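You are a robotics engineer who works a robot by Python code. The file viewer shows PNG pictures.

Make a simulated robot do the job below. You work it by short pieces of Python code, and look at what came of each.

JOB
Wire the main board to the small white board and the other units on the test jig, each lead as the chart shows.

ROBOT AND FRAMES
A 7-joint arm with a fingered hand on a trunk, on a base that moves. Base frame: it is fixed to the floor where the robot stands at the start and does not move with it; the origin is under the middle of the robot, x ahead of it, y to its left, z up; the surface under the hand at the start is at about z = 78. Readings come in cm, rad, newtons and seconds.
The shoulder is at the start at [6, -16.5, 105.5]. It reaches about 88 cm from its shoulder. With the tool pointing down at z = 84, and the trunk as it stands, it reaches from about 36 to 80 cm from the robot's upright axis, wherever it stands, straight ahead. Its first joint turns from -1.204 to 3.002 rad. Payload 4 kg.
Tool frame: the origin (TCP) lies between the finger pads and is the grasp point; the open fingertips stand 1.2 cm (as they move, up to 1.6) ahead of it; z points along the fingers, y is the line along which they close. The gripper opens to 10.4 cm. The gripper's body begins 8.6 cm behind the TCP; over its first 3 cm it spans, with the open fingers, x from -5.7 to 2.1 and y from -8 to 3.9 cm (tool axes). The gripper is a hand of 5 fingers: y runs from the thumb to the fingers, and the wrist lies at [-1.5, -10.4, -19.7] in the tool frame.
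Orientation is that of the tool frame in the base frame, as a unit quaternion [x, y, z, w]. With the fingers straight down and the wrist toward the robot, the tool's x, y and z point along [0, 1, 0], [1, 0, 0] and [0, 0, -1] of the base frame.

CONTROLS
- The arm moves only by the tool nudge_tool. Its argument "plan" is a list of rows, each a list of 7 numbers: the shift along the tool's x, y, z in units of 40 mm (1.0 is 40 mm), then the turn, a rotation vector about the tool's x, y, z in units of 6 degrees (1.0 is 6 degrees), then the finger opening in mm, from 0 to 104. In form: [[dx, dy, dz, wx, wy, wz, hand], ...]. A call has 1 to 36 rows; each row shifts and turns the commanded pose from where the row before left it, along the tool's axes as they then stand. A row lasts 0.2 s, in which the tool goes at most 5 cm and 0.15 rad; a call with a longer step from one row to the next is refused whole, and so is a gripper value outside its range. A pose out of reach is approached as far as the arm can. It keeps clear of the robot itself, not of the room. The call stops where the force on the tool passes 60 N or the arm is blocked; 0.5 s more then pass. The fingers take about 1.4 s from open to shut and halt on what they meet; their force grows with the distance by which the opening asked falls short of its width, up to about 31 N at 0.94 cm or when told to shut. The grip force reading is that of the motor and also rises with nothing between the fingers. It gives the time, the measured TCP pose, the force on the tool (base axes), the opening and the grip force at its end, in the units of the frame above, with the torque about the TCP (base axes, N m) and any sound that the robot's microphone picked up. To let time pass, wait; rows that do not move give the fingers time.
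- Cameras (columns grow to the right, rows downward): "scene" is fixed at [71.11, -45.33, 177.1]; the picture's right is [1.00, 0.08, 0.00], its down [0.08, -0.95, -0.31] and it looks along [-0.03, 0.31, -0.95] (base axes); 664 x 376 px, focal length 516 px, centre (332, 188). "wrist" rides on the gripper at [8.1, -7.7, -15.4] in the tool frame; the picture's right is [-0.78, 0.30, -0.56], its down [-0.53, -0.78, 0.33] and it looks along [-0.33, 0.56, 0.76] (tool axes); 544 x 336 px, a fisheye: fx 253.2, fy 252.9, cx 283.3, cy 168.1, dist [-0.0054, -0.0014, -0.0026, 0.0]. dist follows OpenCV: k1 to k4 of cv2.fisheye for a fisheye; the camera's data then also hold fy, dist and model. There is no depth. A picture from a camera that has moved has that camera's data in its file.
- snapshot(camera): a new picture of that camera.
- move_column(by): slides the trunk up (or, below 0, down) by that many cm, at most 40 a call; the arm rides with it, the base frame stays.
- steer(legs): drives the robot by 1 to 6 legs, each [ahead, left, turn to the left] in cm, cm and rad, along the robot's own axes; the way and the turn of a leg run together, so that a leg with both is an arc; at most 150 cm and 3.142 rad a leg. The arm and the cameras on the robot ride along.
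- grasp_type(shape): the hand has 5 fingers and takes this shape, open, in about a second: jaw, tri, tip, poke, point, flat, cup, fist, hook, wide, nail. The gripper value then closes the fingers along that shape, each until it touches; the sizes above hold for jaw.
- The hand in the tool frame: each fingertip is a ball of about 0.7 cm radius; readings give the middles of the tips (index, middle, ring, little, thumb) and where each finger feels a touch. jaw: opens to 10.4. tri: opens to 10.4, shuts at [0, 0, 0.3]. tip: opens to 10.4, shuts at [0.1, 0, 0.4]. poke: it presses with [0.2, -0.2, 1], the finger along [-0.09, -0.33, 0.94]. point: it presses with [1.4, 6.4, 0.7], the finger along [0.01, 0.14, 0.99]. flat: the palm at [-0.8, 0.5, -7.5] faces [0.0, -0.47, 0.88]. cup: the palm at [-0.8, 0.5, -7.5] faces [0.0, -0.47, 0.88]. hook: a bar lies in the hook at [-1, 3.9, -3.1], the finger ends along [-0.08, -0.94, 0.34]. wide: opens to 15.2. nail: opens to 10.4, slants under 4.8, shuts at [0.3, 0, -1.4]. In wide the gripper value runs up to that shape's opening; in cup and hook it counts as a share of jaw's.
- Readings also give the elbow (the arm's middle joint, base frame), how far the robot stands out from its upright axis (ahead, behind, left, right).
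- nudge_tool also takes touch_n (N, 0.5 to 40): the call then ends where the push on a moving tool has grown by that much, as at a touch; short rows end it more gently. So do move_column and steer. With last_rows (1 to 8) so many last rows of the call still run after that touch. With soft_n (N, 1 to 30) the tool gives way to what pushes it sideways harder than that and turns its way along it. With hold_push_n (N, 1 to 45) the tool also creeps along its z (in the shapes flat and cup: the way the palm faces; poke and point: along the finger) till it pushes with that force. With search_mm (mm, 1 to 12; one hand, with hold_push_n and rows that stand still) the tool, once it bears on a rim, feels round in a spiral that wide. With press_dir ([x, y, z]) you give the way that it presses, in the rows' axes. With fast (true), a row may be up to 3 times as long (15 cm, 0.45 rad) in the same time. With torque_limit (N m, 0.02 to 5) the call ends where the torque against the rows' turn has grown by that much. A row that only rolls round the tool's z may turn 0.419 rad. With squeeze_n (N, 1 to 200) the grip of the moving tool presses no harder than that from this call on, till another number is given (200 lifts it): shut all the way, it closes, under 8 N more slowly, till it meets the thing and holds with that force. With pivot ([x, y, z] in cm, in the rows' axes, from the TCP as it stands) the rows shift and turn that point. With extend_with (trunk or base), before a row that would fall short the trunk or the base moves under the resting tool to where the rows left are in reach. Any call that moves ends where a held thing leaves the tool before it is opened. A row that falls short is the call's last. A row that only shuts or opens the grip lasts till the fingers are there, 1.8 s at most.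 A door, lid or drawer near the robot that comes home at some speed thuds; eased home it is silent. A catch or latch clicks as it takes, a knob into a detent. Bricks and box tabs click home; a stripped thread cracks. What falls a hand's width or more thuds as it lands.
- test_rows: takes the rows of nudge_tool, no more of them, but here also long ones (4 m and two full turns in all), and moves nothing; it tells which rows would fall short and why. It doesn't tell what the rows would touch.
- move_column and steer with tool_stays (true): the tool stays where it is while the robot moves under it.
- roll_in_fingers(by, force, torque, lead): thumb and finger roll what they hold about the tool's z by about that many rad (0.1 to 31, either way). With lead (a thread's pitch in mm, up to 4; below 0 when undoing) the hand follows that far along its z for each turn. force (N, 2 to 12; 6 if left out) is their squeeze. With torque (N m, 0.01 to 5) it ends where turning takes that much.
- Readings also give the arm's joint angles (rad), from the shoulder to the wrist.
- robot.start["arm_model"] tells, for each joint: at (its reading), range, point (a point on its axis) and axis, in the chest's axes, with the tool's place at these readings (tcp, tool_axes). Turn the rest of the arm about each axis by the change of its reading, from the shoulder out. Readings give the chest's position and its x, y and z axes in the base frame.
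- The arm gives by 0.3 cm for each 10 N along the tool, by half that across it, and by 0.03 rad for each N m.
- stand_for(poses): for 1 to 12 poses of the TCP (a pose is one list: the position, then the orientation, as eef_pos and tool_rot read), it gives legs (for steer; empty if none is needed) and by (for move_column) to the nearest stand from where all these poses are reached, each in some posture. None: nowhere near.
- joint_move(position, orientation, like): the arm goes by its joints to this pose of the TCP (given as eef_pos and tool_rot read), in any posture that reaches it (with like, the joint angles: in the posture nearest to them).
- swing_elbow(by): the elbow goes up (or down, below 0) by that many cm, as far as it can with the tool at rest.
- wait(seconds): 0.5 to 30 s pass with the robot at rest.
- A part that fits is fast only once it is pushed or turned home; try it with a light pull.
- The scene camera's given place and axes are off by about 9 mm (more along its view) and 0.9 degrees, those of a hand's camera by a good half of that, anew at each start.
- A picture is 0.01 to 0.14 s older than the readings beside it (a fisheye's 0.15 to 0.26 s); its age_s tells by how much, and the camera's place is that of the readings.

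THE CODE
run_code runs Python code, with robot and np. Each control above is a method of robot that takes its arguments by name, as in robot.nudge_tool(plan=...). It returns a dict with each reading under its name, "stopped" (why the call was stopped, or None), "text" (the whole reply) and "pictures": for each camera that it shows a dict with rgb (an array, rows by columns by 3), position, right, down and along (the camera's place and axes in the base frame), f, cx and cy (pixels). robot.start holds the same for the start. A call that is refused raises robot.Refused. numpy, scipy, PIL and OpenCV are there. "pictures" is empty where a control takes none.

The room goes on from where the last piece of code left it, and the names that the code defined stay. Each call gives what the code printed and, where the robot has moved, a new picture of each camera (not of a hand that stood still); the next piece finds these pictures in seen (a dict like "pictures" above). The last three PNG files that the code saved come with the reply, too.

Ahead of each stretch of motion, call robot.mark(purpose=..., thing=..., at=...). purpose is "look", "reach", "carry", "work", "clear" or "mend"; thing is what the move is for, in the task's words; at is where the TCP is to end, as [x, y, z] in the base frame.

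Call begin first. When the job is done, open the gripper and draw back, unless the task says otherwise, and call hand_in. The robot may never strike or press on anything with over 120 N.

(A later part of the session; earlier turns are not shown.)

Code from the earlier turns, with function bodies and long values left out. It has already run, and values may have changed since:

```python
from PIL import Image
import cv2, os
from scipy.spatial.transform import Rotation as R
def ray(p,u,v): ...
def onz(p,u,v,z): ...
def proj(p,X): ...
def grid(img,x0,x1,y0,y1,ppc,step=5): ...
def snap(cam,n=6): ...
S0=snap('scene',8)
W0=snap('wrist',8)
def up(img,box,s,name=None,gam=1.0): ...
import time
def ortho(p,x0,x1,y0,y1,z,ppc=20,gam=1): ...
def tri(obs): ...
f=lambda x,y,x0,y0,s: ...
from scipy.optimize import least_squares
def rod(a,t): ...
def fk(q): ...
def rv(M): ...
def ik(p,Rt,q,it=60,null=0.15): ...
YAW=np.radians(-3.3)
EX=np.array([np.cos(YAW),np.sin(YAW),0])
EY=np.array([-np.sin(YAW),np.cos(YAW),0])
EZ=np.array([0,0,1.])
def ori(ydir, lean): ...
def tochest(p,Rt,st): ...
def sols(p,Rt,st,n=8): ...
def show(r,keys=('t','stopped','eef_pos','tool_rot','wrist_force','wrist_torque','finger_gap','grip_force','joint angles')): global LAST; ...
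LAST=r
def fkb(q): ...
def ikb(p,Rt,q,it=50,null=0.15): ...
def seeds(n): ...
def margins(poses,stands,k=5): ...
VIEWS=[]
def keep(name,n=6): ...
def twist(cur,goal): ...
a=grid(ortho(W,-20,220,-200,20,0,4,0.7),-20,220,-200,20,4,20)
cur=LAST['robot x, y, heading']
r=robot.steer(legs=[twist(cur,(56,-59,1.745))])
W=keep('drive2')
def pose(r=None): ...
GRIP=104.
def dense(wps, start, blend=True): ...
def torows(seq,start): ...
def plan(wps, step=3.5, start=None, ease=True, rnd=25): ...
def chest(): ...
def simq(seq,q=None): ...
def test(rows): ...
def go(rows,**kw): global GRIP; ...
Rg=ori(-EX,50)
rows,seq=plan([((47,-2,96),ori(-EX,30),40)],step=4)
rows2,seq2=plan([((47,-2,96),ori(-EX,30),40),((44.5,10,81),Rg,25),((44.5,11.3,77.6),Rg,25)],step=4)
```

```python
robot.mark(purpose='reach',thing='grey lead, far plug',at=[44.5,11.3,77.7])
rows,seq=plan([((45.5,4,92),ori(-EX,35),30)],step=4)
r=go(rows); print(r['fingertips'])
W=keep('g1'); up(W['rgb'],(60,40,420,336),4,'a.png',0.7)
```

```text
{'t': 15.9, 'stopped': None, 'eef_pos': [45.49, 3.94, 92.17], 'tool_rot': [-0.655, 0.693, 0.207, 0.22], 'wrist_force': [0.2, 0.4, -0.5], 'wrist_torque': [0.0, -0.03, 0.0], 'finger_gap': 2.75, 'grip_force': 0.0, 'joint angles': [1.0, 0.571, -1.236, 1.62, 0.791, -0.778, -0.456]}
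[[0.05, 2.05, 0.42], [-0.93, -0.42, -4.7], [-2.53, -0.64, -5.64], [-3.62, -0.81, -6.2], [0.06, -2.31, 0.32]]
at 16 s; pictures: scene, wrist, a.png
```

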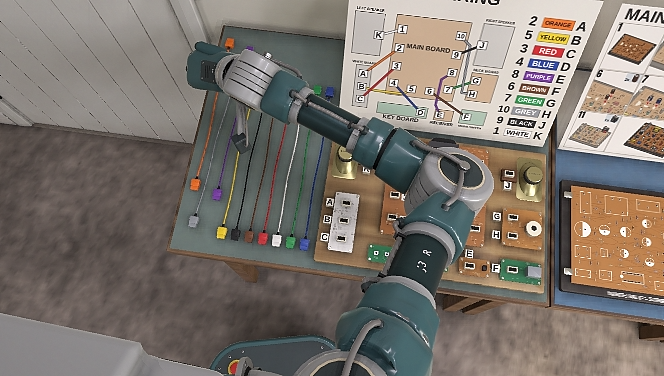

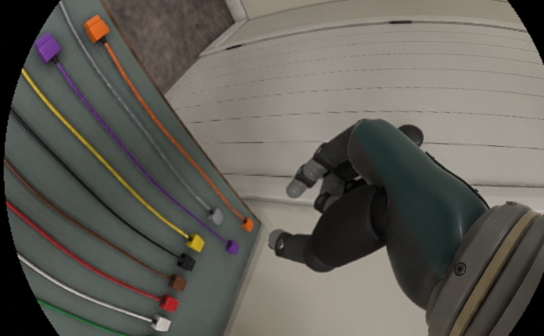

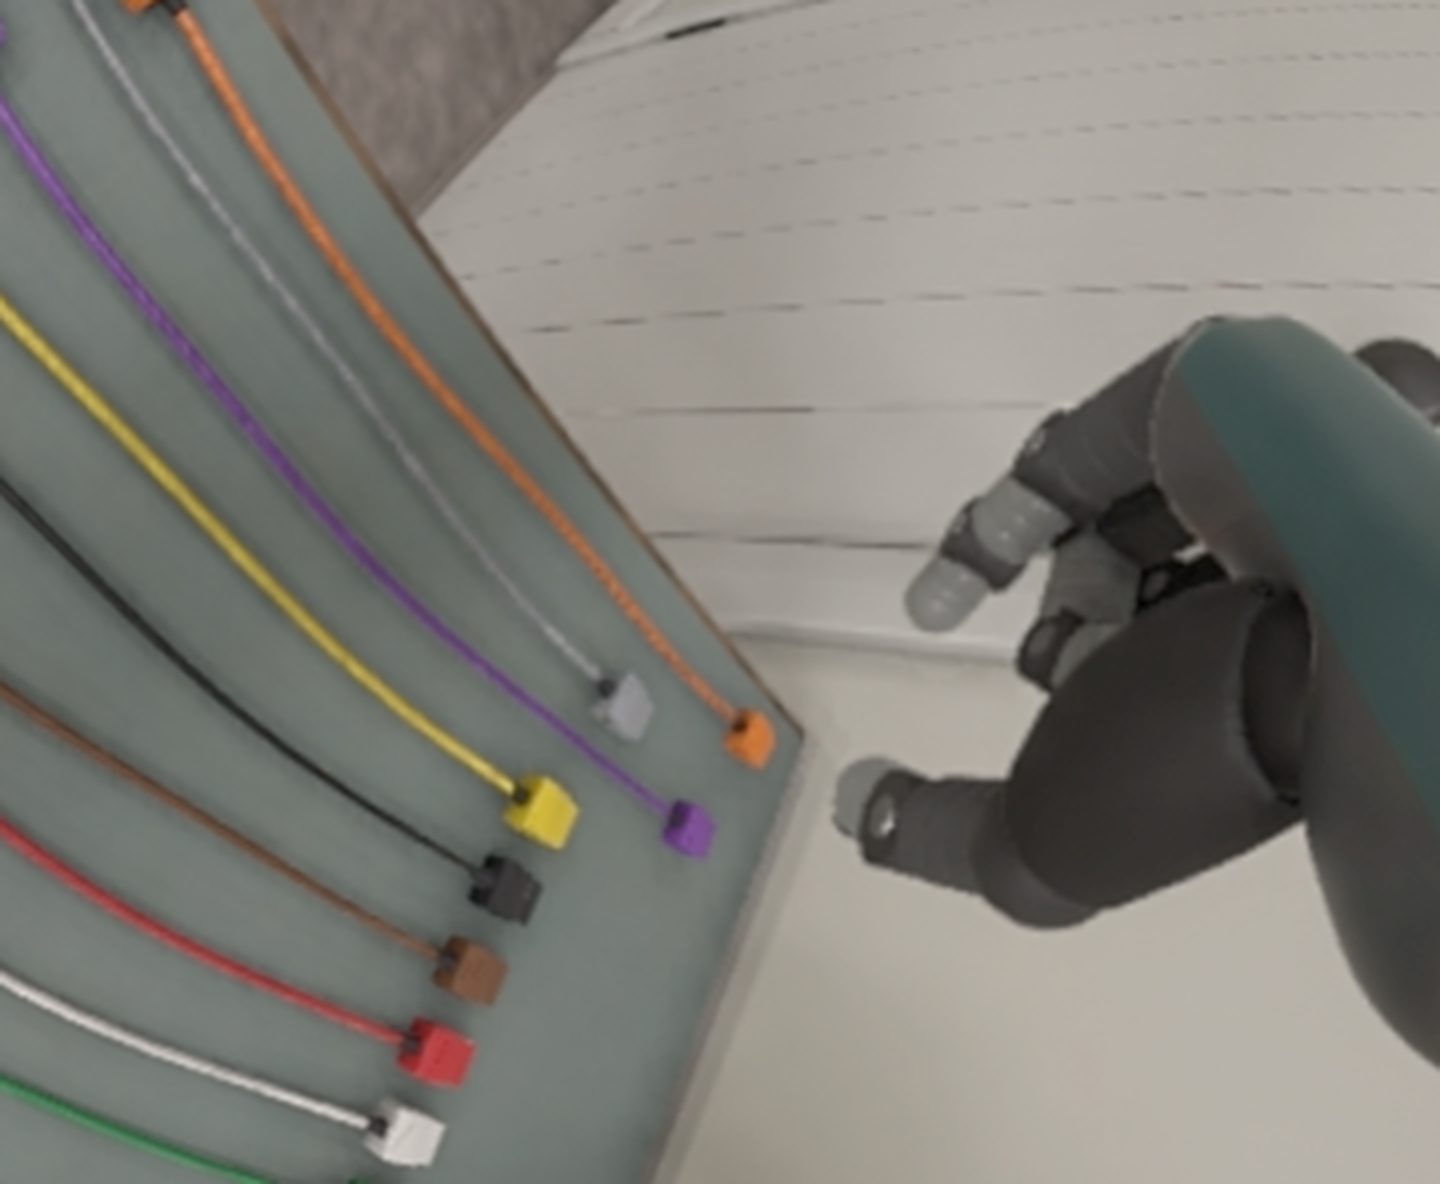

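```python
W=keep('g1b',12); VIEWS.pop(-2); VIEWS[-1]['name']='g1'
a=up(W['rgb'],(28,8,122,72),12,None,0.7); b=up(W['rgb'],(150,200,244,270),12,None,0.7)
Image.fromarray(np.vstack([a,b])).save('a.png')
```

```text
at 16 s; pictures: a.png
```

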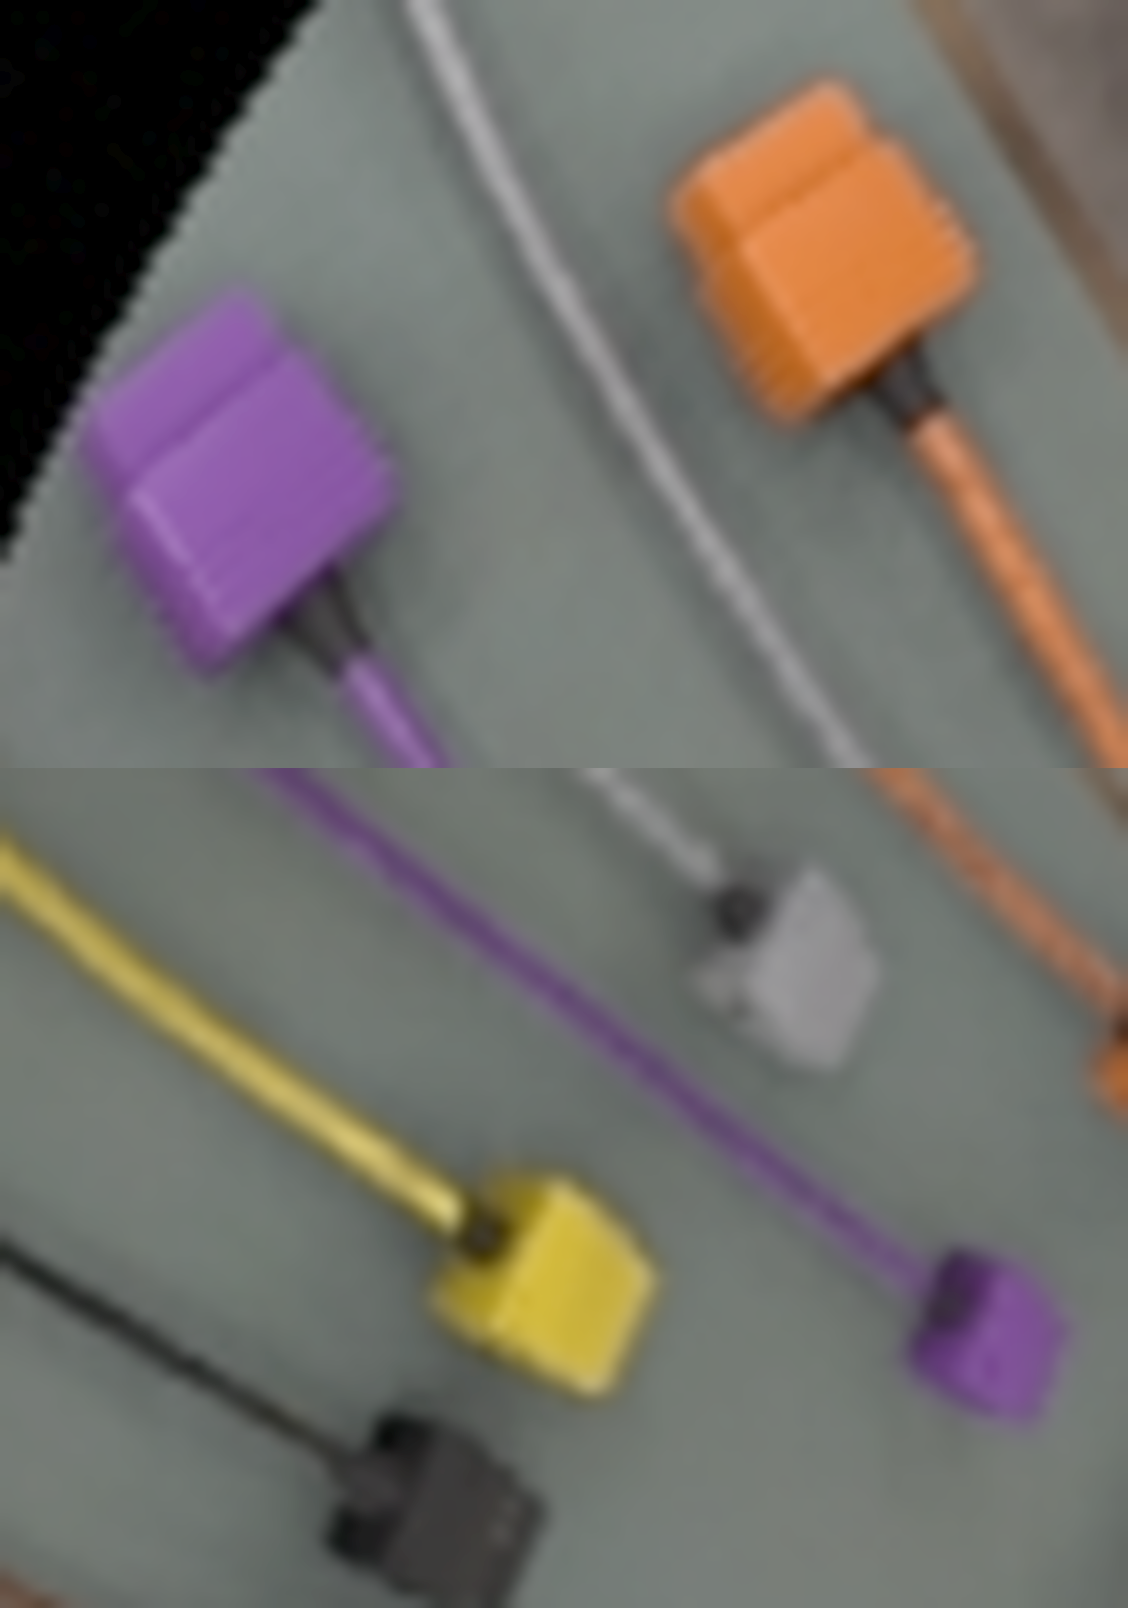

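```python
from scipy import ndimage as ndi
# features: position in first ortho (z=78, 16 px/cm), guessed height
lab={'L1':(781,469,79.2),'L2':(777,544,79.2),'L3':(772,617,79.2),'L4':(768,693,79.2),'L5':(816,735,79.2),'L6':(905,740,79.2),'L7':(953,704,79.2),'L8':(958,629,79.2),'L9':(962,554,79.2),'L10':(966,480,79.2),
'LK':(640,531,78.2),'LA':(530,654,78.2),'LB':(527,711,78.2),'LC':(524,769,78.2),'LD':(845,817,79),'LE':(976,784,78.2),'LF':(1056,823,78.2),'LG':(1062,656,78.2),'LH':(1059,716,78.2),'LJ':(1098,549,78.2),
'neck':(1178,686,80),'spkL':(569,477,80.7),'spkR':(1187,501,80.7),'k1':(688,807,79.3),'k3':(754,810,79.3),'scr':(702,737,79.2),'scr2':(722,418,79.2),'scr3':(1016,754,79.2)}
FEAT={}
for k,(u,v,z) in lab.items():
    uv=proj(S0,[35+u/16,25-v/16,78]); FEAT[k]=dict(X=onz(S0,uv[0],uv[1],z),a=EX,b=EY,h=1.2)
up_c=np.array([0,np.sin(np.radians(28)),np.cos(np.radians(28))]); up_c=rod(EZ,YAW)@up_c; nc=np.cross(EX,up_c); pc=np.array([79.1,13.1,95.7])
for k,(u,v) in {'c1':(363,145),'c2':(349,241),'c3':(331,329),'c4':(316,415),'c5':(406,445),'c6':(498,457),'c7':(591,447),'c8':(610,361),'c9':(632,275),'c10':(656,180),'cK':(243,174),'cA':(166,369),'cC':(152,493),'cD':(453,562),'cF':(681,585),'cG':(728,403),'cJ':(761,226)}.items():
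    uv=f(u,v,330,0,5); d=ray(S0,*uv); o=S0['position']; FEAT[k]=dict(X=o+d*((pc-o)@nc)/(d@nc),a=EX,b=up_c,h=1.6)
def patch(p,X,a,b,h,ppc=10):
    s=np.arange(-h,h+1e-6,1/ppc); A,B=np.meshgrid(s,-s)
    uv=proj(p,X+A[...,None]*a+B[...,None]*b).astype(np.float32)
    return cv2.remap(p['rgb'],uv[...,0],uv[...,1],cv2.INTER_CUBIC)
def match(ref,p,F,srch=1.2,X=None,ppc=10):
    X=F['X'] if X is None else X
    T=cv2.GaussianBlur(patch(ref,X,F['a'],F['b'],F['h']+.5,ppc).astype(np.float32),(0,0),1.3)[5:-5,5:-5]
    I=cv2.GaussianBlur(patch(p,X,F['a'],F['b'],F['h']+srch,ppc).astype(np.float32),(0,0),0.7)
    m=cv2.matchTemplate(I,T,cv2.TM_CCOEFF_NORMED); j,i=np.unravel_index(np.argmax(m),m.shape)
    if min(i,j)==0 or i==m.shape[1]-1 or j==m.shape[0]-1: return None,0
    di=0.5*(m[j,i-1]-m[j,i+1])/(m[j,i-1]-2*m[j,i]+m[j,i+1]); dj=0.5*(m[j-1,i]-m[j+1,i])/(m[j-1,i]-2*m[j,i]+m[j+1,i])
    c=(m.shape[0]-1)/2
    return proj(p,X+F['a']*(i+di-c)/ppc-F['b']*(j+dj-c)/ppc),float(m[j,i])
OBS=[]
for k,F in FEAT.items():
    OBS.append(('scene',k,proj(S0,F['X']),0.25)); s=k+': '
    for V in VIEWS:
        uv=proj(V,F['X'])
        if not(8<uv[0]<536 and 6<uv[1]<330): continue
        m,sc=match(S0,V,F)
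        if sc>0.78: OBS.append((V['name'],k,m,0.25)); s+=' %s %.2f'%(V['name'],sc)
    print(s,end=' | ')
for V in VIEWS:
    M=R.from_quat(V['rot']).as_matrix(); print('\n',V['name'],M.T@(V['position']-V['tcp']),np.round(M.T@V['right'],4).tolist(),np.round(M.T@V['along'],4).tolist())
```

```text
L1:  start 0.89 up 0.84 | L2:  start 0.86 | L3:  start 0.85 up 0.80 | L4:  start 0.84 | L5:  | L6:  | L7:  up 0.84 | L8:  up 0.83 | L9:  | L10:  | LK:  start 0.93 up 0.86 drive1 0.92 | LA:  start 0.92 up 0.89 drive1 0.91 | LB:  up 0.86 drive1 0.89 | LC:  up 0.85 drive1 0.91 | LD:  | LE:  | LF:  drive1 0.79 | LG:  drive1 0.81 | LH:  | LJ:  | neck:  start 0.88 up 0.87 | spkL:  drive1 0.81 | spkR:  | k1:  | k3:  up 0.81 | scr:  | scr2:  | scr3:  | c1:  start 0.89 up 0.81 | c2:  start 0.83 drive1 0.82 | c3:  start 0.82 drive1 0.83 | c4:  start 0.87 | c5:  drive1 0.79 | c6:  | c7:  | c8:  | c9:  start 0.80 up 0.79 | c10:  | cK:  start 0.91 up 0.82 drive1 0.83 | cA:  start 0.84 drive1 0.80 | cC:  | cD:  | cF:  | cG:  | cJ:  | 
 start [  8.2   -8.03 -15.35] [-0.7768, 0.2932, -0.5573] [-0.3361, 0.5555, 0.7605]

 up [  7.99  -7.75 -15.22] [-0.776, 0.2914, -0.5596] [-0.3373, 0.5578, 0.7583]

 drive1 [  8.05  -7.82 -15.35] [-0.777, 0.2957, -0.5559] [-0.3333, 0.556, 0.7614]

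 drive2 [  8.24  -7.82 -15.35] [-0.7743, 0.296, -0.5594] [-0.3362, 0.5566, 0.7597]

 g1 [  8.14  -7.68 -15.38] [-0.777, 0.2935, -0.5568] [-0.3362, 0.5545, 0.7612]
at 16 s; pictures: none, as the robot has not moved
```

```python
DIM=dict(Lb=1.45,Wb=1.7,Tb=0.9,Ln=0.7,Wn=1.5,Tn=0.7)
def box_faces(c,h,tag):
    out=[]
    for ax in range(3):
        for s in (-1,1):
            a,b=[i for i in range(3) if i!=ax]; V=[]
            for u,v in ((-1,-1),(1,-1),(1,1),(-1,1)):
                x=np.array(c,float); x[ax]+=s*h[ax]; x[a]+=u*h[a]; x[b]+=v*h[b]; V.append(x)
            n=np.zeros(3); n[ax]=s; out.append((np.array(V),n,tag+ax*2+(s>0)))
    return out
def plug_parts(D=None):
    D=D or DIM   # object axes: 0 nose direction, 1 width, 2 thickness
    body=box_faces([0,0,0],[D['Lb']/2,D['Wb']/2,D['Tb']/2],1)
    nose=box_faces([D['Lb']/2+D['Ln']/2,0,0],[D['Ln']/2,D['Wn']/2,D['Tn']/2],1)
    an=np.linspace(0,2*np.pi,10,endpoint=False)
    ring=lambda x,r:np.c_[np.full(10,x),r*np.cos(an),r*np.sin(an)]
    boot=np.vstack([ring(-D['Lb']/2,0.27),ring(-D['Lb']/2-0.55,0.15)])
    cab=np.vstack([ring(-D['Lb']/2-0.55,0.12),ring(-D['Lb']/2-1.6,0.12)])
    return body,nose,boot,cab
SS=8
def raster(p,c,M,roi,D=None):
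    x0,y0,x1,y1=roi; img=np.zeros(((y1-y0)*SS,(x1-x0)*SS),np.uint8)
    body,nose,boot,cab=plug_parts(D); eye=M.T@(np.array(p['position'])-c)
    def px(V): return np.round(((proj(p,V@M.T+c)-[x0,y0]+0.5)*SS-0.5)*16).astype(np.int32)
    def dbox(F):
        for V,n,t in F:
            if (eye-V[0])@n>0: cv2.fillConvexPoly(img,px(V),int(t),8,4)
    def dh(V,t): cv2.fillConvexPoly(img,cv2.convexHull(px(V)),t,8,4)
    if eye[0]>0:
        dh(cab,8); dh(boot,7); dbox(body); dbox(nose) if eye[0]>0.7 else None
    else:
        dbox(nose); dbox(body); dh(boot,7); dh(cab,8)
    return img
def cover(img,sig,labels):
    h,w=img.shape[0]//SS,img.shape[1]//SS
    return np.stack([cv2.resize(cv2.GaussianBlur((img==t).astype(np.float32),(0,0),sig*SS),(w,h),interpolation=cv2.INTER_AREA) for t in labels],-1)
class PlugView:
    def __init__(s,p,c,M,sig=0.7,pad=3,excl=None):
        s.p=p; s.sig=sig
        V=np.vstack([F[0] for F in plug_parts()[0]+plug_parts()[1]]+[plug_parts()[2]]); uv=proj(p,V@M.T+c)
        H,Wd=p['rgb'].shape[:2]
        s.roi=(max(0,int(uv[:,0].min()-pad-2)),max(0,int(uv[:,1].min()-pad-2)),min(Wd,int(uv[:,0].max()+pad+3)),min(H,int(uv[:,1].max()+pad+3)))
        x0,y0,x1,y1=s.roi; s.I=p['rgb'][y0:y1,x0:x1].astype(float)
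        im=raster(p,c,M,s.roi); m=cover(((im>0)&(im<8)).astype(np.uint8),0.3,[1])[...,0]>0.3
        s.mask=ndi.binary_dilation(m,iterations=pad)&(s.I.sum(2)>25)
        if excl is not None: s.mask&=~excl[y0:y1,x0:x1]
        s.lab=list(range(0,9)); yy,xx=np.mgrid[y0:y1,x0:x1]; s.gx=(xx-xx.mean())/10; s.gy=(yy-yy.mean())/10
    def res(s,c,M,D=None,full=False):
        C=cover(raster(s.p,c,M,s.roi,D),s.sig,s.lab)
        C=np.concatenate([C,C[...,:1]*s.gx[...,None],C[...,:1]*s.gy[...,None]],-1)
        A=C[s.mask]; Y=s.I[s.mask]
        # faces share a base colour; their own offsets are lightly damped
        A2=np.c_[A,A[:,1:7].sum(1)]; lam=np.r_[1e-4,np.full(6,0.15),1e-2,1e-2,1e-2,1e-2,1e-4]
        co=np.linalg.solve(A2.T@A2+np.diag(lam),A2.T@Y); r=Y-A2@co
        if full:
            out=s.I.copy(); out[s.mask]=A2@co; return out
        return (r/np.sqrt(1+(np.linalg.norm(r,axis=1,keepdims=True)/40)**2)**0.5).ravel()
def gn(fun,x,h,it=10,verbose=False):
    x=np.array(x,float); h=np.array(h,float); r=fun(x); lam=1e-3
    for k in range(it):
        J=np.stack([(fun(x+np.eye(len(x))[i]*h[i])-fun(x-np.eye(len(x))[i]*h[i]))/2 for i in range(len(x))],1)
        H=J.T@J; ok=False
        for t in range(5):
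            d=-np.linalg.solve(H+lam*np.diag(np.diag(H))+1e-6*np.eye(len(x)),J.T@r)
            r2=fun(x+d*h)
            if r2@r2<r@r: x=x+d*h; r=r2; lam=max(lam/3,1e-4); ok=True; break
            lam*=6
        if not ok or np.abs(d).max()<0.05: break
    return x,np.sqrt(np.mean(r**2))
def flat(yaw): return rod(EZ,yaw)
PL={}
names=['orange','grey','purple','yellow','black','brown','red','white','green','blue']
farp=[(124,102),(162,222),(198,127),(233,250),(277,252),(320,254),(364,257),(408,260),(452,262),(496,265)]
nearp=[(91,625),(106,747),(166,653),(200,778),(244,780),(287,782),(331,785),(374,787),(418,790),(462,793)]
for n,a,b in zip(names,farp,nearp):
    for e,(u,v),yw in (('f',a,np.pi/2+YAW),('n',b,-np.pi/2+YAW)):
        uv=proj(S0,[35+u/16,25-v/16,78]); PL[n+'_'+e]=dict(c=onz(S0,uv[0],uv[1],77.2),yaw=yw)
def fit2d(p,c,M,sig=0.7,coarse=0,excl=None):
    # shift across the line of sight only; returns pixel of the body centre
    d=c-np.array(p['position']); dist=np.linalg.norm(d); d/=dist; a=np.cross(d,EZ+[.01,0,0]); a/=np.linalg.norm(a); b=np.cross(d,a); px=dist/p['f']
    for rep in range(2+coarse):
        pv=PlugView(p,c,M,sig,pad=3 if rep>=coarse else 4,excl=excl)
        x,e=gn(lambda x:pv.res(c+a*x[0]+b*x[1],M),[0,0],[px*.4]*2,6); c=c+a*x[0]+b*x[1]
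    return proj(p,c),e,c,pv
t0=time.time(); tiles=[]
VD={V['name']:V for V in VIEWS}; VD['scene']=S0
POBS=[]
for k,Pq in PL.items():
    if k.split('_')[0] in ('grey','black','brown'): continue
    s=k
    for vn,V in VD.items():
        uv=proj(V,Pq['c'])
        if vn!='scene' and not(25<uv[0]<530 and 10<uv[1]<326): continue
        if vn in('start','up') and k.endswith('_n') and k[:3] in ('blu','gre'): continue
        if vn=='start' and k=='orange_f': continue
        m,e,c,pv=fit2d(V,Pq['c'],flat(Pq['yaw']),0.5 if vn=='scene' else 0.7,coarse=2)
        POBS.append((vn,k,m,0.3)); s+=' %s(%.1f,%.1f|%.0f)'%(vn,*(m-uv),e)
    print(s)
print(time.time()-t0)
```

```text
orange_f up(0.3,2.1|7) drive1(-1.6,-2.8|5) drive2(1.2,-4.5|6) g1(1.5,4.4|4) scene(0.2,0.1|9)
orange_n drive1(-2.0,-3.8|6) drive2(1.8,-4.0|6) g1(-0.5,1.1|12) scene(0.1,0.2|11)
purple_f start(-1.7,4.7|5) up(0.7,2.7|5) drive1(-2.1,-2.6|4) drive2(0.7,-4.3|4) g1(-8.3,-4.4|3) scene(-0.0,0.7|8)
purple_n drive1(-2.1,-4.0|5) drive2(2.0,-4.3|5) g1(4.3,7.5|13) scene(0.4,0.3|8)
yellow_f start(-1.5,4.2|9) up(0.8,2.0|9) drive1(-1.8,-3.0|7) drive2(1.0,-4.4|7) g1(-5.9,-2.4|7) scene(0.2,0.7|14)
yellow_n drive1(-1.7,-3.3|14) scene(0.4,-0.2|16)
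red_f start(-1.6,4.1|9) up(0.5,2.1|9) drive1(-2.3,-2.9|7) drive2(0.8,-4.4|8) g1(-0.2,-0.1|14) scene(0.2,0.7|11)
red_n start(0.4,2.7|8) up(0.6,0.8|7) drive1(-2.4,-2.9|11) scene(0.3,0.1|11)
white_f start(-2.0,3.8|10) up(0.4,2.1|10) drive1(-2.5,-3.1|9) drive2(0.7,-4.6|8) scene(0.1,0.5|17)
white_n start(0.6,2.6|9) up(0.5,0.7|9) drive1(-2.3,-2.9|18) scene(0.6,-0.0|17)
green_f start(-1.7,4.2|8) up(-0.6,0.3|9) drive1(-2.7,-3.0|7) drive2(0.2,-4.6|8) scene(0.1,0.5|10)
green_n drive1(-2.5,-2.9|10) scene(0.6,0.3|11)
blue_f start(-1.8,3.8|6) up(0.1,2.3|6) drive1(-2.8,-3.2|5) drive2(0.6,-4.6|6) scene(-0.1,0.4|14)
blue_n drive1(-2.7,-3.0|9) scene(0.4,0.1|11)
36.032100439071655
at 16 s; pictures: none, as the robot has not moved
```

```python
# nominal mount from the mean of the views
def camR(p): 
    M=np.stack([p['right'],p['down'],p['along']],1); return R.from_matrix(M).as_matrix()
MT=np.mean([R.from_quat(V['rot']).as_matrix().T@(V['position']-V['tcp']) for V in VIEWS],0)
MR=R.from_matrix(np.array([R.from_quat(V['rot']).as_matrix().T@camR(V) for V in VIEWS])).mean().as_matrix()
print(MT)
CAL=dict(w=np.zeros(6),s=np.zeros(6),v={})
def setcam(p,pos,M):
    q=dict(p); q['position']=pos; q['right'],q['down'],q['along']=M[:,0],M[:,1],M[:,2]; q['raw']=p.get('raw',p); return q
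def shift(pos,M,x): return pos+M@x[:3],M@R.from_rotvec(np.radians(x[3:])).as_matrix()
MODE='cam'
def cal(p,cal_=None,own=True):
    C=cal_ or CAL; p=p.get('raw',p)
    if p.get('model')!='fisheye': return setcam(p,*shift(np.array(p['position']),camR(p),C['s']))
    if MODE=='cam': pos,M=np.array(p['position']),camR(p)
    else:
        T=R.from_quat(p['rot']).as_matrix(); pos,M=p['tcp']+T@MT,T@MR
    pos,M=shift(pos,M,C['w'])
    if own and p.get('name') in C['v']: pos,M=shift(pos,M,C['v'][p['name']])
    return setcam(p,pos,M)
def BA(obs,pts,sv=(0.06,0.12),planes=(),verbose=True):
    vn=sorted({o[0] for o in obs}-{'scene'}); from collections import Counter
    cnt=Counter(o[1] for o in obs); obs=[o for o in obs if cnt[o[1]]>=2]
    pn=sorted({o[1] for o in obs}); pi={k:i for i,k in enumerate(pn)}
    x0=np.r_[CAL['w'],CAL['s'],np.zeros(6*len(vn)),np.ravel([pts[k] for k in pn])]; n0=12+6*len(vn)
    grp={v:[o for o in obs if o[0]==v] for v in vn+['scene']}
    G={v:(np.array([pi[o[1]] for o in g]),np.array([o[2] for o in g]),np.array([o[3] for o in g])) for v,g in grp.items() if g}
    def un(x): return dict(w=x[:6],s=x[6:12],v={v:x[12+6*i:18+6*i] for i,v in enumerate(vn)}),x[n0:].reshape(-1,3)
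    def fun(x):
        C,X=un(x); r=[]
        for v,(i,uv,s) in G.items(): r.append(((proj(cal(VD[v],C),X[i])-uv)/s[:,None]).ravel())
        r.append(x[:6]/[.35,.35,.5,.35,.35,.35]); r.append(x[6:12]/[.6,.6,1,.6,.6,.6]); r.append((x[12:n0].reshape(-1,6)/np.repeat(sv,3)).ravel())
        for ks,s in planes:
            z=X[[pi[k] for k in ks if k in pi],2]; r.append((z-z.mean())/s)
        return np.concatenate(r)
    s=least_squares(fun,x0,loss='soft_l1',f_scale=1.5,max_nfev=40); C,X=un(s.x)
    cov=np.linalg.inv(s.jac.T@s.jac)
    if verbose:
        print('cost',round(s.cost,1),'n',len(obs),'w',C['w'],'+-',np.sqrt(np.diag(cov))[:6],'s',C['s'])
        for v,(i,uv,sg) in G.items(): print(' ',v,len(i),'med res %.2f'%np.median(np.linalg.norm(proj(cal(VD[v],C),X[i])-uv,axis=1)),C['v'].get(v,''))
    return C,{k:X[pi[k]] for k in pn}
pts={k:F['X'] for k,F in FEAT.items()}; pts.update({k:P['c'] for k,P in PL.items()})
planes=[(list(PL),0.03),(['L%d'%i for i in range(1,11)],0.03),(['LK','LA','LB','LC','LE','LF','LG','LH','LJ'],0.03)]
o=OBS+[o for o in POBS if o[0]!='g1' or o[1] in('purple_f','yellow_f')]
CAL,X=BA(o,pts,planes=planes); pts.update(X)
for k in PL:
    if k in X: PL[k]['c']=X[k]
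print({k:np.round(v,2).tolist() for k,v in X.items() if k in('L1','LA','purple_f','red_n','c1')})
V=cal(VD['g1']); im=up(V['rgb'],(0,0,300,336),3,None,0.7).copy()
for k in PL:
    uv=(proj(V,PL[k]['c'])+.5)*3-.5; cv2.circle(im,(int(uv[0]),int(uv[1])),3,(0,255,255),-1)
Image.fromarray(im).save('a.png')
```

```text
[  8.12  -7.82 -15.33]
cost 98.5 n 118 w [-0.47  0.18  0.94 -0.47 -0.2   0.19] +- [0.33 0.16 0.53 0.21 0.17 0.2 ] s [-0.06  0.18  2.7   0.44 -0.44  0.11]
  drive1 26 med res 0.27 [ 0.02  0.03 -0.03 -0.11  0.04 -0.07]
  drive2 9 med res 0.13 [-0.02  0.03 -0.03 -0.38 -0.12 -0.02]
  g1 2 med res 1.38 [ 0.08 -0.01  0.01 -0.02  2.15 -0.03]
  start 22 med res 0.11 [-0.01 -0.04  0.14  0.22 -0.03  0.1 ]
  up 22 med res 0.13 [-0.09 -0.   -0.02  0.12 -0.15  0.04]
  scene 37 med res 0.12 
{'L1': [82.4, -4.42, 79.04], 'LA': [67.28, -15.57, 79.07], 'c1': [78.13, 12.58, 95.93], 'purple_f': [46.72, 17.35, 77.32], 'red_n': [55.05, -23.17, 77.34]}
at 16 s; pictures: a.png
```

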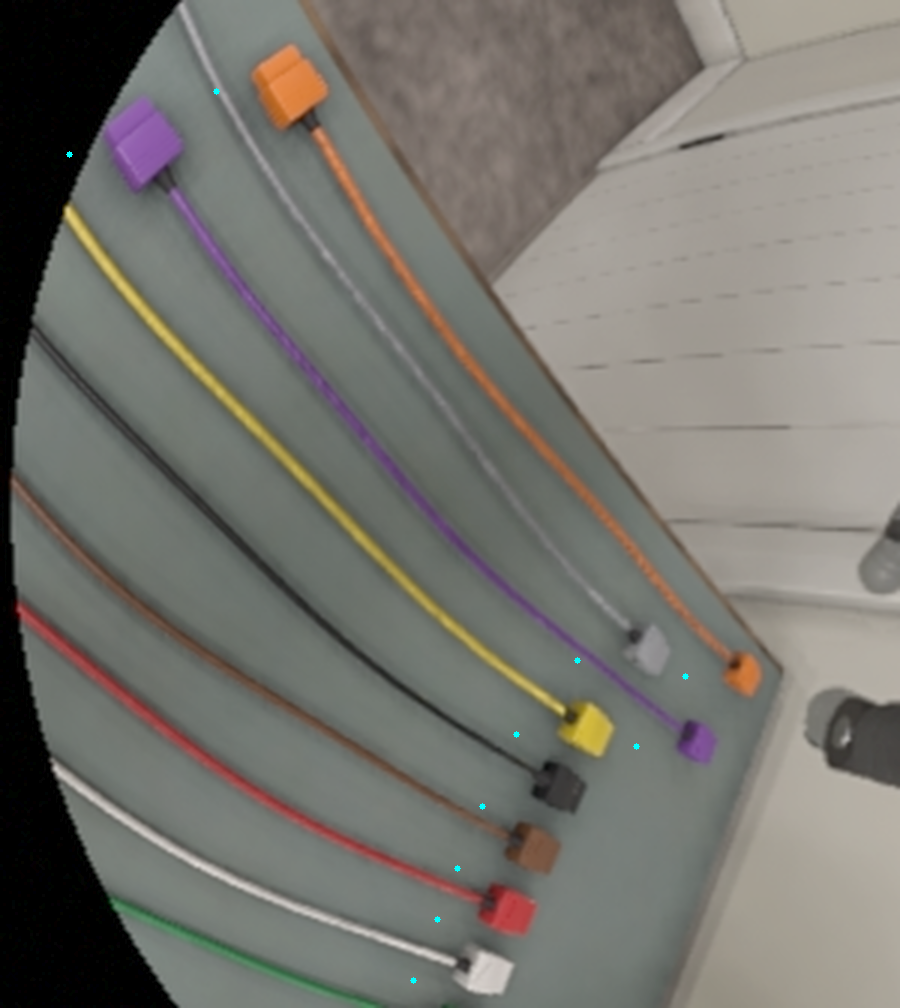

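```python
man={'orange_n':(293,92),'purple_n':(146,150),'orange_f':(742,673),'purple_f':(695,741),'grey_f':(646,648),'yellow_f':(586,727),'black_f':(558,786),'brown_f':(532,847),'red_f':(507,909),'white_f':(484,970)}
POBS=[o for o in POBS if o[0]!='g1']
V=cal(VD['g1'],own=False)
for k,(u,v) in man.items():
    uv=f(u,v,0,0,3); c=onz(V,*uv,77.3)
    m,e,c,pv=fit2d(V,c,flat(PL[k]['yaw']),0.7,coarse=1); POBS.append(('g1',k,m,0.3)); print(k,m-uv,round(e,1),c,PL[k]['c'])
CAL=dict(w=np.zeros(6),s=np.zeros(6),v={})
for MODE in ('tcp','cam'):
    C,X=BA(OBS+POBS,pts,planes=planes); print({k:np.round(v,2).tolist() for k,v in X.items() if k in('L1','LA','purple_f','red_n','c1')})
```

```text
orange_n [-0.21  0.79] 7.9 [ 38.83 -12.17  77.27] [ 40.22 -13.23  77.34]
purple_n [-0.23  0.84] 7.2 [ 43.66 -13.98  77.28] [ 44.89 -14.95  77.34]
orange_f [-0.66 -0.81] 5.4 [40.97 21.22 77.19] [42.2  19.08 77.34]
purple_f [-0.45 -0.26] 4.0 [45.67 19.4  77.24] [46.72 17.35 77.32]
grey_f [-1.05 -1.  ] 5.5 [43.32 13.32 77.18] [44.91 11.59 77.2 ]
yellow_f [-1.5  -0.67] 7.7 [47.9  11.7  77.15] [48.99  9.82 77.35]
black_f [-1.03 -0.47] 5.0 [50.66 11.51 77.2 ] [52.16  9.7  77.2 ]
brown_f [-1.29 -0.42] 5.5 [53.45 11.36 77.18] [54.87  9.57 77.2 ]
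red_f [-1.73 -0.55] 7.0 [56.26 11.22 77.15] [57.02  9.32 77.34]
white_f [-2.26 -0.54] 9.1 [59.08 11.09 77.11] [59.71  9.17 77.34]
cost 45.8 n 123 w [-0.24  0.11 -0.43 -0.09 -0.06  0.08] +- [0.23 0.11 0.2  0.16 0.11 0.17] s [-0.57 -0.29  1.53  0.55 -0.34 -0.16]
  drive1 26 med res 0.23 [ 0.02 -0.01 -0.02  0.05 -0.01 -0.02]
  drive2 9 med res 0.10 [ 0.    0.   -0.03 -0.04 -0.03 -0.07]
  g1 7 med res 0.07 [-0.    0.    0.01 -0.05  0.02  0.04]
  start 22 med res 0.09 [-0.01 -0.01 -0.01 -0.01 -0.04  0.05]
  up 22 med res 0.12 [-0.02  0.02  0.05  0.03  0.06  0.01]
  scene 37 med res 0.11 
{'L1': [82.0, -4.15, 80.5], 'LA': [66.94, -15.36, 80.49], 'c1': [77.62, 12.87, 97.28], 'purple_f': [46.3, 17.44, 78.79], 'red_n': [54.76, -23.0, 78.78]}
cost 49.3 n 123 w [-0.3   0.1  -0.39 -0.14 -0.08  0.07] +- [0.23 0.11 0.21 0.16 0.12 0.17] s [-0.57 -0.27  1.68  0.56 -0.41 -0.13]
  drive1 26 med res 0.21 [ 0.   -0.01 -0.01  0.02  0.03  0.03]
  drive2 9 med res 0.08 [-0.01 -0.01 -0.02 -0.04 -0.03  0.05]
  g1 7 med res 0.08 [-0.01  0.02  0.    0.01  0.04 -0.04]
  start 22 med res 0.11 [ 0.06 -0.02  0.1   0.05  0.06  0.02]
  up 22 med res 0.12 [-0.06  0.03 -0.06 -0.06 -0.12 -0.04]
  scene 37 med res 0.12 
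{'L1': [81.87, -4.18, 80.47], 'LA': [66.83, -15.37, 80.46], 'c1': [77.53, 12.84, 97.2], 'purple_f': [46.23, 17.4, 78.78], 'red_n': [54.66, -22.99, 78.77]}
at 16 s; pictures: none, as the robot has not moved
```

```python
MODE='tcp'; CAL,X=BA(OBS+POBS,pts,planes=planes,verbose=False); pts.update(X)
ZP=np.mean([X[k][2] for k in PL if k in X])
for k in PL:
    if k in X: PL[k]['c']=X[k]
    else:
        uv=proj(S0,PL[k]['c']); PL[k]['c']=onz(cal(S0),*uv,ZP)
V=cal(VD['g1'])
ks=['orange_n','purple_n','yellow_f','red_f']; dk=list(DIM)
pvs=[PlugView(V,PL[k]['c'],flat(PL[k]['yaw']),0.7) for k in ks]
def fun(x):
    D=dict(zip(dk,x[:6])); r=[]
    for i,k in enumerate(ks):
        y=x[6+3*i:9+3*i]; r.append(pvs[i].res(PL[k]['c']+[y[0],y[1],0],flat(PL[k]['yaw']+y[2]),D))
    return np.concatenate(r)
x,e=gn(fun,[DIM[k] for k in dk]+[0]*12,[.04]*6+[.03,.03,.03]*4,12); print(dict(zip(dk,np.round(x[:6],2))),x[6:],e)
DIM=dict(zip(dk,x[:6]))
tl=[]
for i,k in enumerate(ks):
    y=x[6+3*i:9+3*i]; o=pvs[i].res(PL[k]['c']+[y[0],y[1],0],flat(PL[k]['yaw']+y[2]),full=True)
    tl.append(np.vstack([cv2.resize(np.clip(z,0,255).astype(np.uint8),(300,300),interpolation=cv2.INTER_CUBIC) for z in (pvs[i].I,o)]))
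def toolcam(p):
    q=setcam(p,*shift(MT,MR,CAL['w'])); return q
def circ(p,c,r):
    d=c-p['position']; d/=np.linalg.norm(d); a=np.cross(d,[.3,.5,.8]); a/=np.linalg.norm(a); b=np.cross(d,a); t=np.linspace(0,2*np.pi,40)
    return proj(p,c+r*(np.cos(t)[:,None]*a+np.sin(t)[:,None]*b))
def poly(im,uv,box,s,col,closed=True):
    cv2.polylines(im,[np.round(((np.array(uv)-box[:2]+.5)*s-.5)*16).astype(np.int32)],closed,col,1,cv2.LINE_AA,4)
box=(255,170,325,270); im=up(V['rgb'],box,6,None,0.6).copy(); T=toolcam(V)
for i in (0,4): poly(im,circ(T,V['tips'][i],0.7),np.array(box),6,(255,0,0))
Image.fromarray(np.hstack(tl+[im])).save('a.png')
```

```text
{'Lb': np.float64(1.37), 'Wb': np.float64(1.61), 'Tb': np.float64(0.79), 'Ln': np.float64(0.73), 'Wn': np.float64(1.42), 'Tn': np.float64(0.58)} [-0.02  0.02  0.   -0.01  0.02  0.01 -0.01  0.01 -0.    0.01  0.02 -0.  ] 7.289179019476234
at 16 s; pictures: a.png
```

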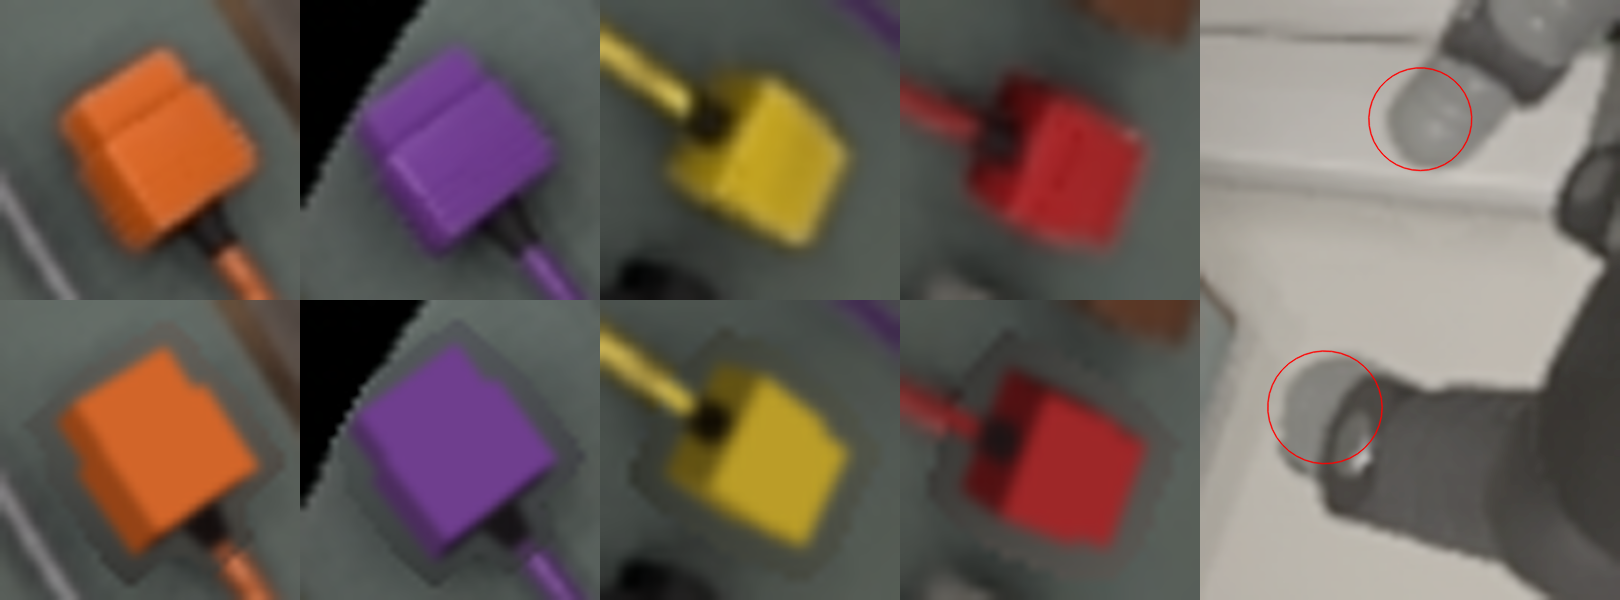

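```python
DIM=dict(Lb=1.39,Wb=1.6,Tb=0.8,Ln=0.71,Wn=1.41,Tn=0.59)
TIPOBS=[(np.array(VD['g1']['tips'][0]),np.array(f(229,124,255,170,6)),0.6),(np.array(VD['g1']['tips'][4]),np.array(f(133,413,255,170,6)),0.9)]
def BA(obs,pts,sv=(0.05,0.1),planes=(),verbose=True):
    vn=sorted({o[0] for o in obs}-{'scene'}); from collections import Counter
    cnt=Counter(o[1] for o in obs); obs=[o for o in obs if cnt[o[1]]>=2]
    pn=sorted({o[1] for o in obs}); pi={k:i for i,k in enumerate(pn)}
    x0=np.r_[CAL['w'],CAL['s'],np.zeros(6*len(vn)),np.ravel([pts[k] for k in pn])]; n0=12+6*len(vn)
    grp={v:[o for o in obs if o[0]==v] for v in vn+['scene']}
    G={v:(np.array([pi[o[1]] for o in g]),np.array([o[2] for o in g]),np.array([o[3] for o in g])) for v,g in grp.items() if g}
    def un(x): return dict(w=x[:6],s=x[6:12],v={v:x[12+6*i:18+6*i] for i,v in enumerate(vn)}),x[n0:].reshape(-1,3)
    def fun(x):
        C,X=un(x); r=[]
        for v,(i,uv,s) in G.items(): r.append(((proj(cal(VD[v],C),X[i])-uv)/s[:,None]).ravel())
        T=setcam(W0,*shift(MT,MR,C['w']))
        for P,uv,s in TIPOBS: r.append((proj(T,P)-uv)/s)
        r.append(x[:6]/[.35,.35,.5,.35,.35,.35]); r.append(x[6:12]/[.6,.6,1,.6,.6,.6]); r.append((x[12:n0].reshape(-1,6)/np.repeat(sv,3)).ravel())
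        for ks,s in planes:
            z=X[[pi[k] for k in ks if k in pi],2]; r.append((z-z.mean())/s)
        return np.concatenate(r)
    s=least_squares(fun,x0,loss='soft_l1',f_scale=1.5,max_nfev=25); C,X=un(s.x)
    cov=np.linalg.inv(s.jac.T@s.jac)
    if verbose:
        print('cost',round(s.cost,1),'n',len(obs),'w',C['w'],'+-',np.sqrt(np.diag(cov))[:6],'s',C['s'])
        for v,(i,uv,sg) in G.items():
            if verbose>1: print(' ',v,len(i),'med res %.2f'%np.median(np.linalg.norm(proj(cal(VD[v],C),X[i])-uv,axis=1)),C['v'].get(v,''))
    return C,{k:X[pi[k]] for k in pn}
CAL,X=BA(OBS+POBS,pts,planes=planes); pts.update(X)
ZP=np.mean([X[k][2] for k in PL if k in X]); print('ZP',ZP)
for k in PL:
    if k in X: PL[k]['c']=X[k]
def fitflat(views,c,yaw,freez=False,excl=None,reps=2):
    c=np.array(c,float)
    for rep in range(reps):
        pvs=[PlugView(V,c,flat(yaw),0.7 if V.get('model') else 0.5,excl=(excl[i] if excl else None)) for i,V in enumerate(views)]
        n=4 if freez else 3
        fun=lambda x:np.concatenate([pv.res(c+[x[0],x[1],x[3] if freez else 0],flat(yaw+x[2])) for pv in pvs])
        x,e=gn(fun,[0]*n,[.04,.04,.04,.04][:n],8); c=c+[x[0],x[1],x[3] if freez else 0]; yaw+=x[2]
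    return c,yaw,e
V=cal(VD['g1']); c=onz(V,*[o[2] for o in POBS if o[0]=='g1' and o[1]=='grey_f'][0],ZP)
c,yaw,e=fitflat([V],c,PL['grey_f']['yaw']); print(c,np.degrees(yaw),e); PL['grey_f']=dict(c=c,yaw=yaw)
TIPC=np.array([0.05,-0.1,0.38])
def grasp_pose(c,yaw,lean,back=0.12,up_=0.3):
    n=flat(yaw)[:,0]; y=np.cross(EZ,n)*(1 if lean>0 else -1)
    M=ori(y,lean); return c-n*back+EZ*up_-M@TIPC,M
p,M=grasp_pose(c,yaw,50); print(p,M[:,1])
rows,seq=plan([(p+[0,0,2.5],M,23)],step=3); test(rows)
r=go(rows); print(r['fingertips'])
W=keep('g2',8); VD['g2']=W; up(W['rgb'],(200,130,360,290),7,'a.png',0.7)
```

```text
cost 46.9 n 123 w [-0.35  0.06 -0.33 -0.11 -0.07  0.01] +- [0.05 0.06 0.09 0.14 0.1  0.13] s [-0.51 -0.32  1.64  0.54 -0.38 -0.2 ]
ZP 78.65417255411197
[44.07 11.5  78.65] 82.59449607629745 4.57024484680454
[43.93 11.14 79.24] [-0.99  0.13  0.  ]
TEST 7 every row is in reach
fingertips at the last pose, as now bent (base frame): [[41.9, 11.7, 81.4], [43.9, 8.0, 85.4], [44.3, 8.3, 87.2], [44.4, 8.6, 88.4], [46.2, 11.0, 81.5]]
{'t': 17.8, 'stopped': None, 'eef_pos': [44.06, 11.03, 81.68], 'tool_rot': [-0.597, 0.682, 0.279, 0.317], 'wrist_force': [-0.5, 0.4, -0.6], 'wrist_torque': [-0.02, 0.0, -0.03], 'finger_gap': 2.27, 'grip_force': 0.0, 'joint angles': [0.819, 0.34, -1.185, 1.175, 0.257, -0.44, -0.363]}
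[[0.16, 1.92, 0.48], [-0.93, -0.42, -4.7], [-2.53, -0.64, -5.64], [-3.62, -0.81, -6.2], [-0.07, -1.9, 0.32]]
at 18 s; pictures: scene, wrist, a.png
```

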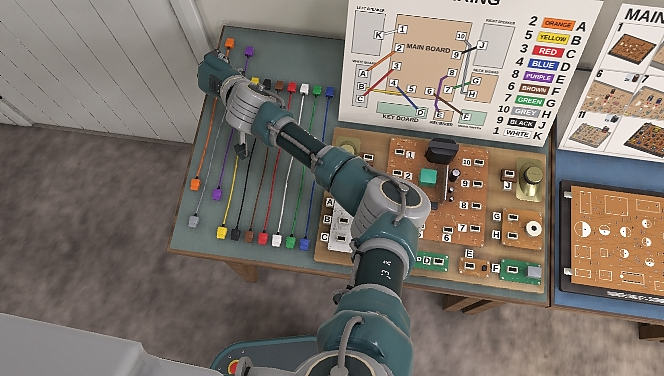

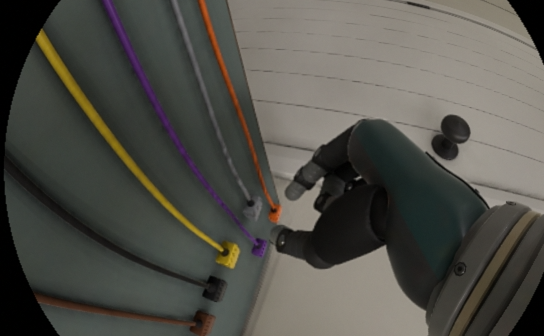

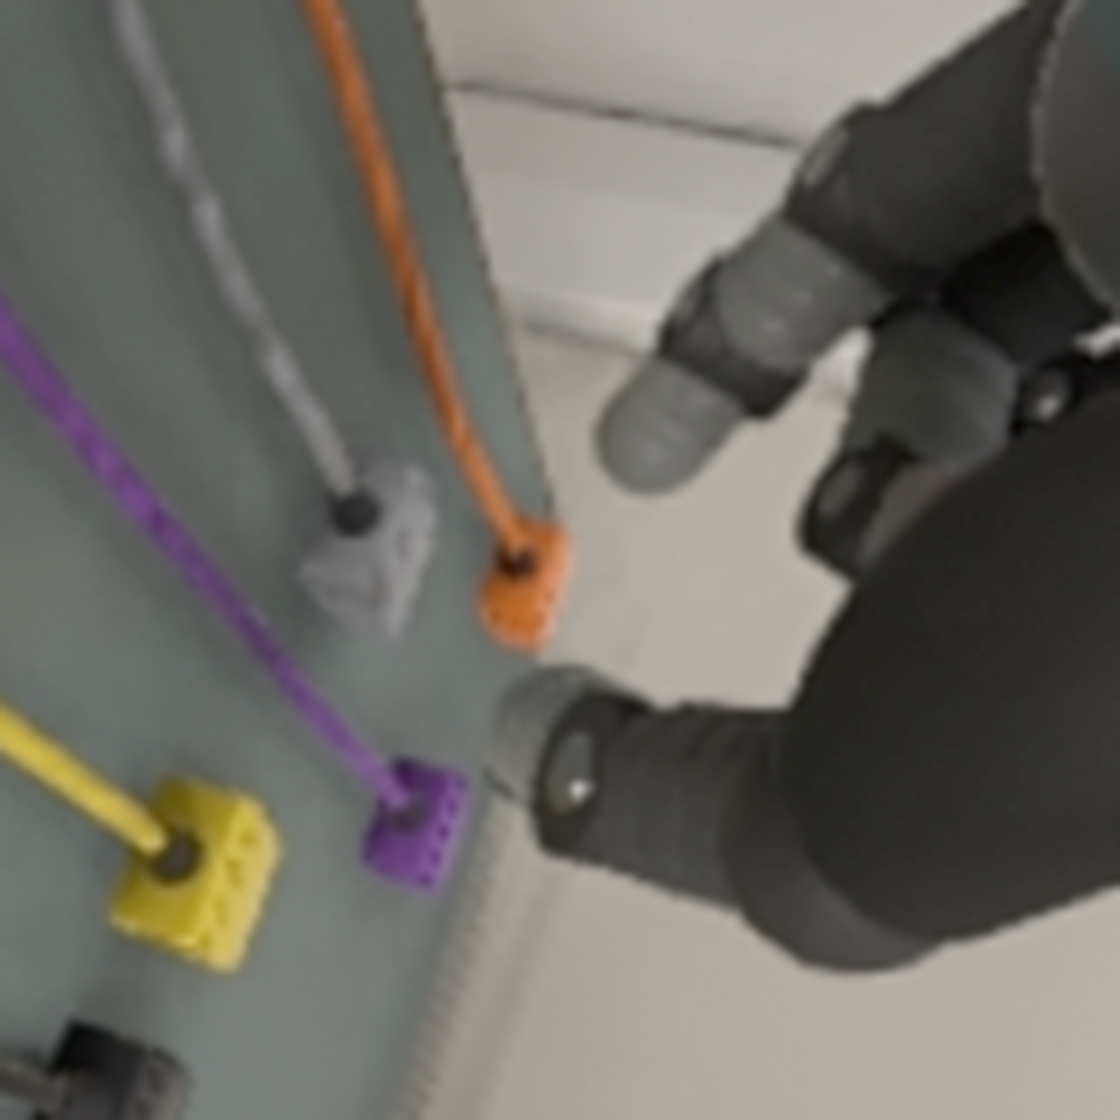

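```python
V=cal(VD['g2'])
for k in ['grey_f','purple_f','yellow_f','black_f','brown_f','orange_f']:
    uv=proj(V,PL[k]['c']); m,e,c,pv=fit2d(V,PL[k]['c'],flat(PL[k]['yaw']),0.7,coarse=1); POBS.append(('g2',k,m,0.35)); print(k,m-uv,round(e,1)); pts[k]=PL[k]['c']
for k in ['grey_f','black_f','brown_f','grey_n','black_n','brown_n']:
    for vn in ('scene','start'):
        if vn=='start' and k.endswith('_n'): continue
        V=cal(VD[vn]); uv=proj(V,PL[k]['c']); m,e,c,pv=fit2d(V,PL[k]['c'],flat(PL[k]['yaw']),0.6,coarse=1); POBS.append((vn,k,m,0.35)); print(vn,k,m-uv,round(e,1)); pts[k]=PL[k]['c']
CAL,X=BA(OBS+POBS,pts,planes=planes,verbose=2); pts.update(X)
ZP=np.mean([X[k][2] for k in PL if k in X]); print('ZP',ZP,X['grey_f'])
for k in PL:
    if k in X: PL[k]['c']=X[k]
c,yaw,e=fitflat([cal(VD['g1']),cal(VD['g2']),cal(VD['start'])],PL['grey_f']['c'],PL['grey_f']['yaw']); print(c,np.degrees(yaw),e)
```

```text
grey_f [-1.47  2.62] 7.6
purple_f [-1.08  1.84] 7.1
yellow_f [-1.54  1.72] 10.8
black_f [0.   2.17] 9.1
brown_f [ 1.22 -1.27] 10.7
orange_f [-0.75  1.99] 11.6
scene grey_f [0.11 0.07] 8.8
start grey_f [-0.02  0.04] 6.2
scene black_f [-0.37  0.85] 10.6
start black_f [0.29 0.75] 6.1
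scene brown_f [0.09 0.87] 10.0
start brown_f [0.24 0.09] 7.8
scene grey_n [0.51 0.65] 11.1
scene black_n [-0.05  0.47] 10.8
scene brown_n [0.55 0.16] 9.9
cost 83.9 n 138 w [-0.38  0.   -0.4  -0.21  0.07  0.17] +- [0.05 0.06 0.09 0.14 0.09 0.13] s [-0.68 -0.27  1.51  0.55 -0.27 -0.  ]
  drive1 26 med res 0.25 [ 0.03 -0.   -0.04  0.03 -0.03 -0.02]
  drive2 9 med res 0.09 [ 0.01  0.01 -0.01 -0.02  0.02 -0.07]
  g1 10 med res 0.17 [ 0.    0.07  0.07 -0.16 -0.   -0.04]
  g2 6 med res 0.76 [ 0.01 -0.06 -0.06  0.04  0.09  0.07]
  start 25 med res 0.10 [-0.02 -0.    0.01 -0.   -0.05  0.05]
  up 22 med res 0.12 [-0.01  0.01  0.03  0.03  0.03  0.02]
  scene 40 med res 0.11 
ZP 78.64094721954116 [44.17 11.61 78.62]
[44.16 11.61 78.62] 84.17062468053037 6.8453624754064535
at 18 s; pictures: none, as the robot has not moved
```

```python
def wire(im,p,c,M,box,s,col=(0,255,255)):
    body,nose,_,_=plug_parts(); eye=M.T@(np.array(p['position'])-c)
    for Vx,n,t in body+nose:
        if (eye-Vx[0])@n>0: poly(im,proj(p,Vx@M.T+c),np.array(box),s,col)
def toolof(V):
    # tool pose implied by the calibrated camera of a view
    t,Mr=shift(MT,MR,CAL['w']); T=camR(V)@Mr.T; return V['position']-T@t,T
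V=cal(VD['g2']); box=(205,185,305,300); im=up(V['rgb'],box,8,None,0.7).copy()
for k in ['grey_f','purple_f','yellow_f','black_f','orange_f']: wire(im,V,PL[k]['c'],flat(PL[k]['yaw']),box,8)
T=toolcam(V)
for i in (0,4): poly(im,circ(T,V['tips'][i],0.7),np.array(box),8,(255,0,0))
Image.fromarray(im).save('a.png')
tp,TM=toolof(V); print(tp,V['tcp'])
TIPC=(V['tips'][0]+V['tips'][4])/2; print(TIPC)
p,M=grasp_pose(PL['grey_f']['c'],np.radians(84),50); print(p,p-tp,np.degrees(R.from_matrix(M@TM.T).as_rotvec()))
```

```text
[44.01 10.95 81.71] [44.06 11.03 81.68]
[0.04 0.01 0.4 ]
[44.14 11.21 79.21] [ 0.13  0.26 -2.5 ] [-0.   -0.23  1.51]
at 18 s; pictures: a.png
```

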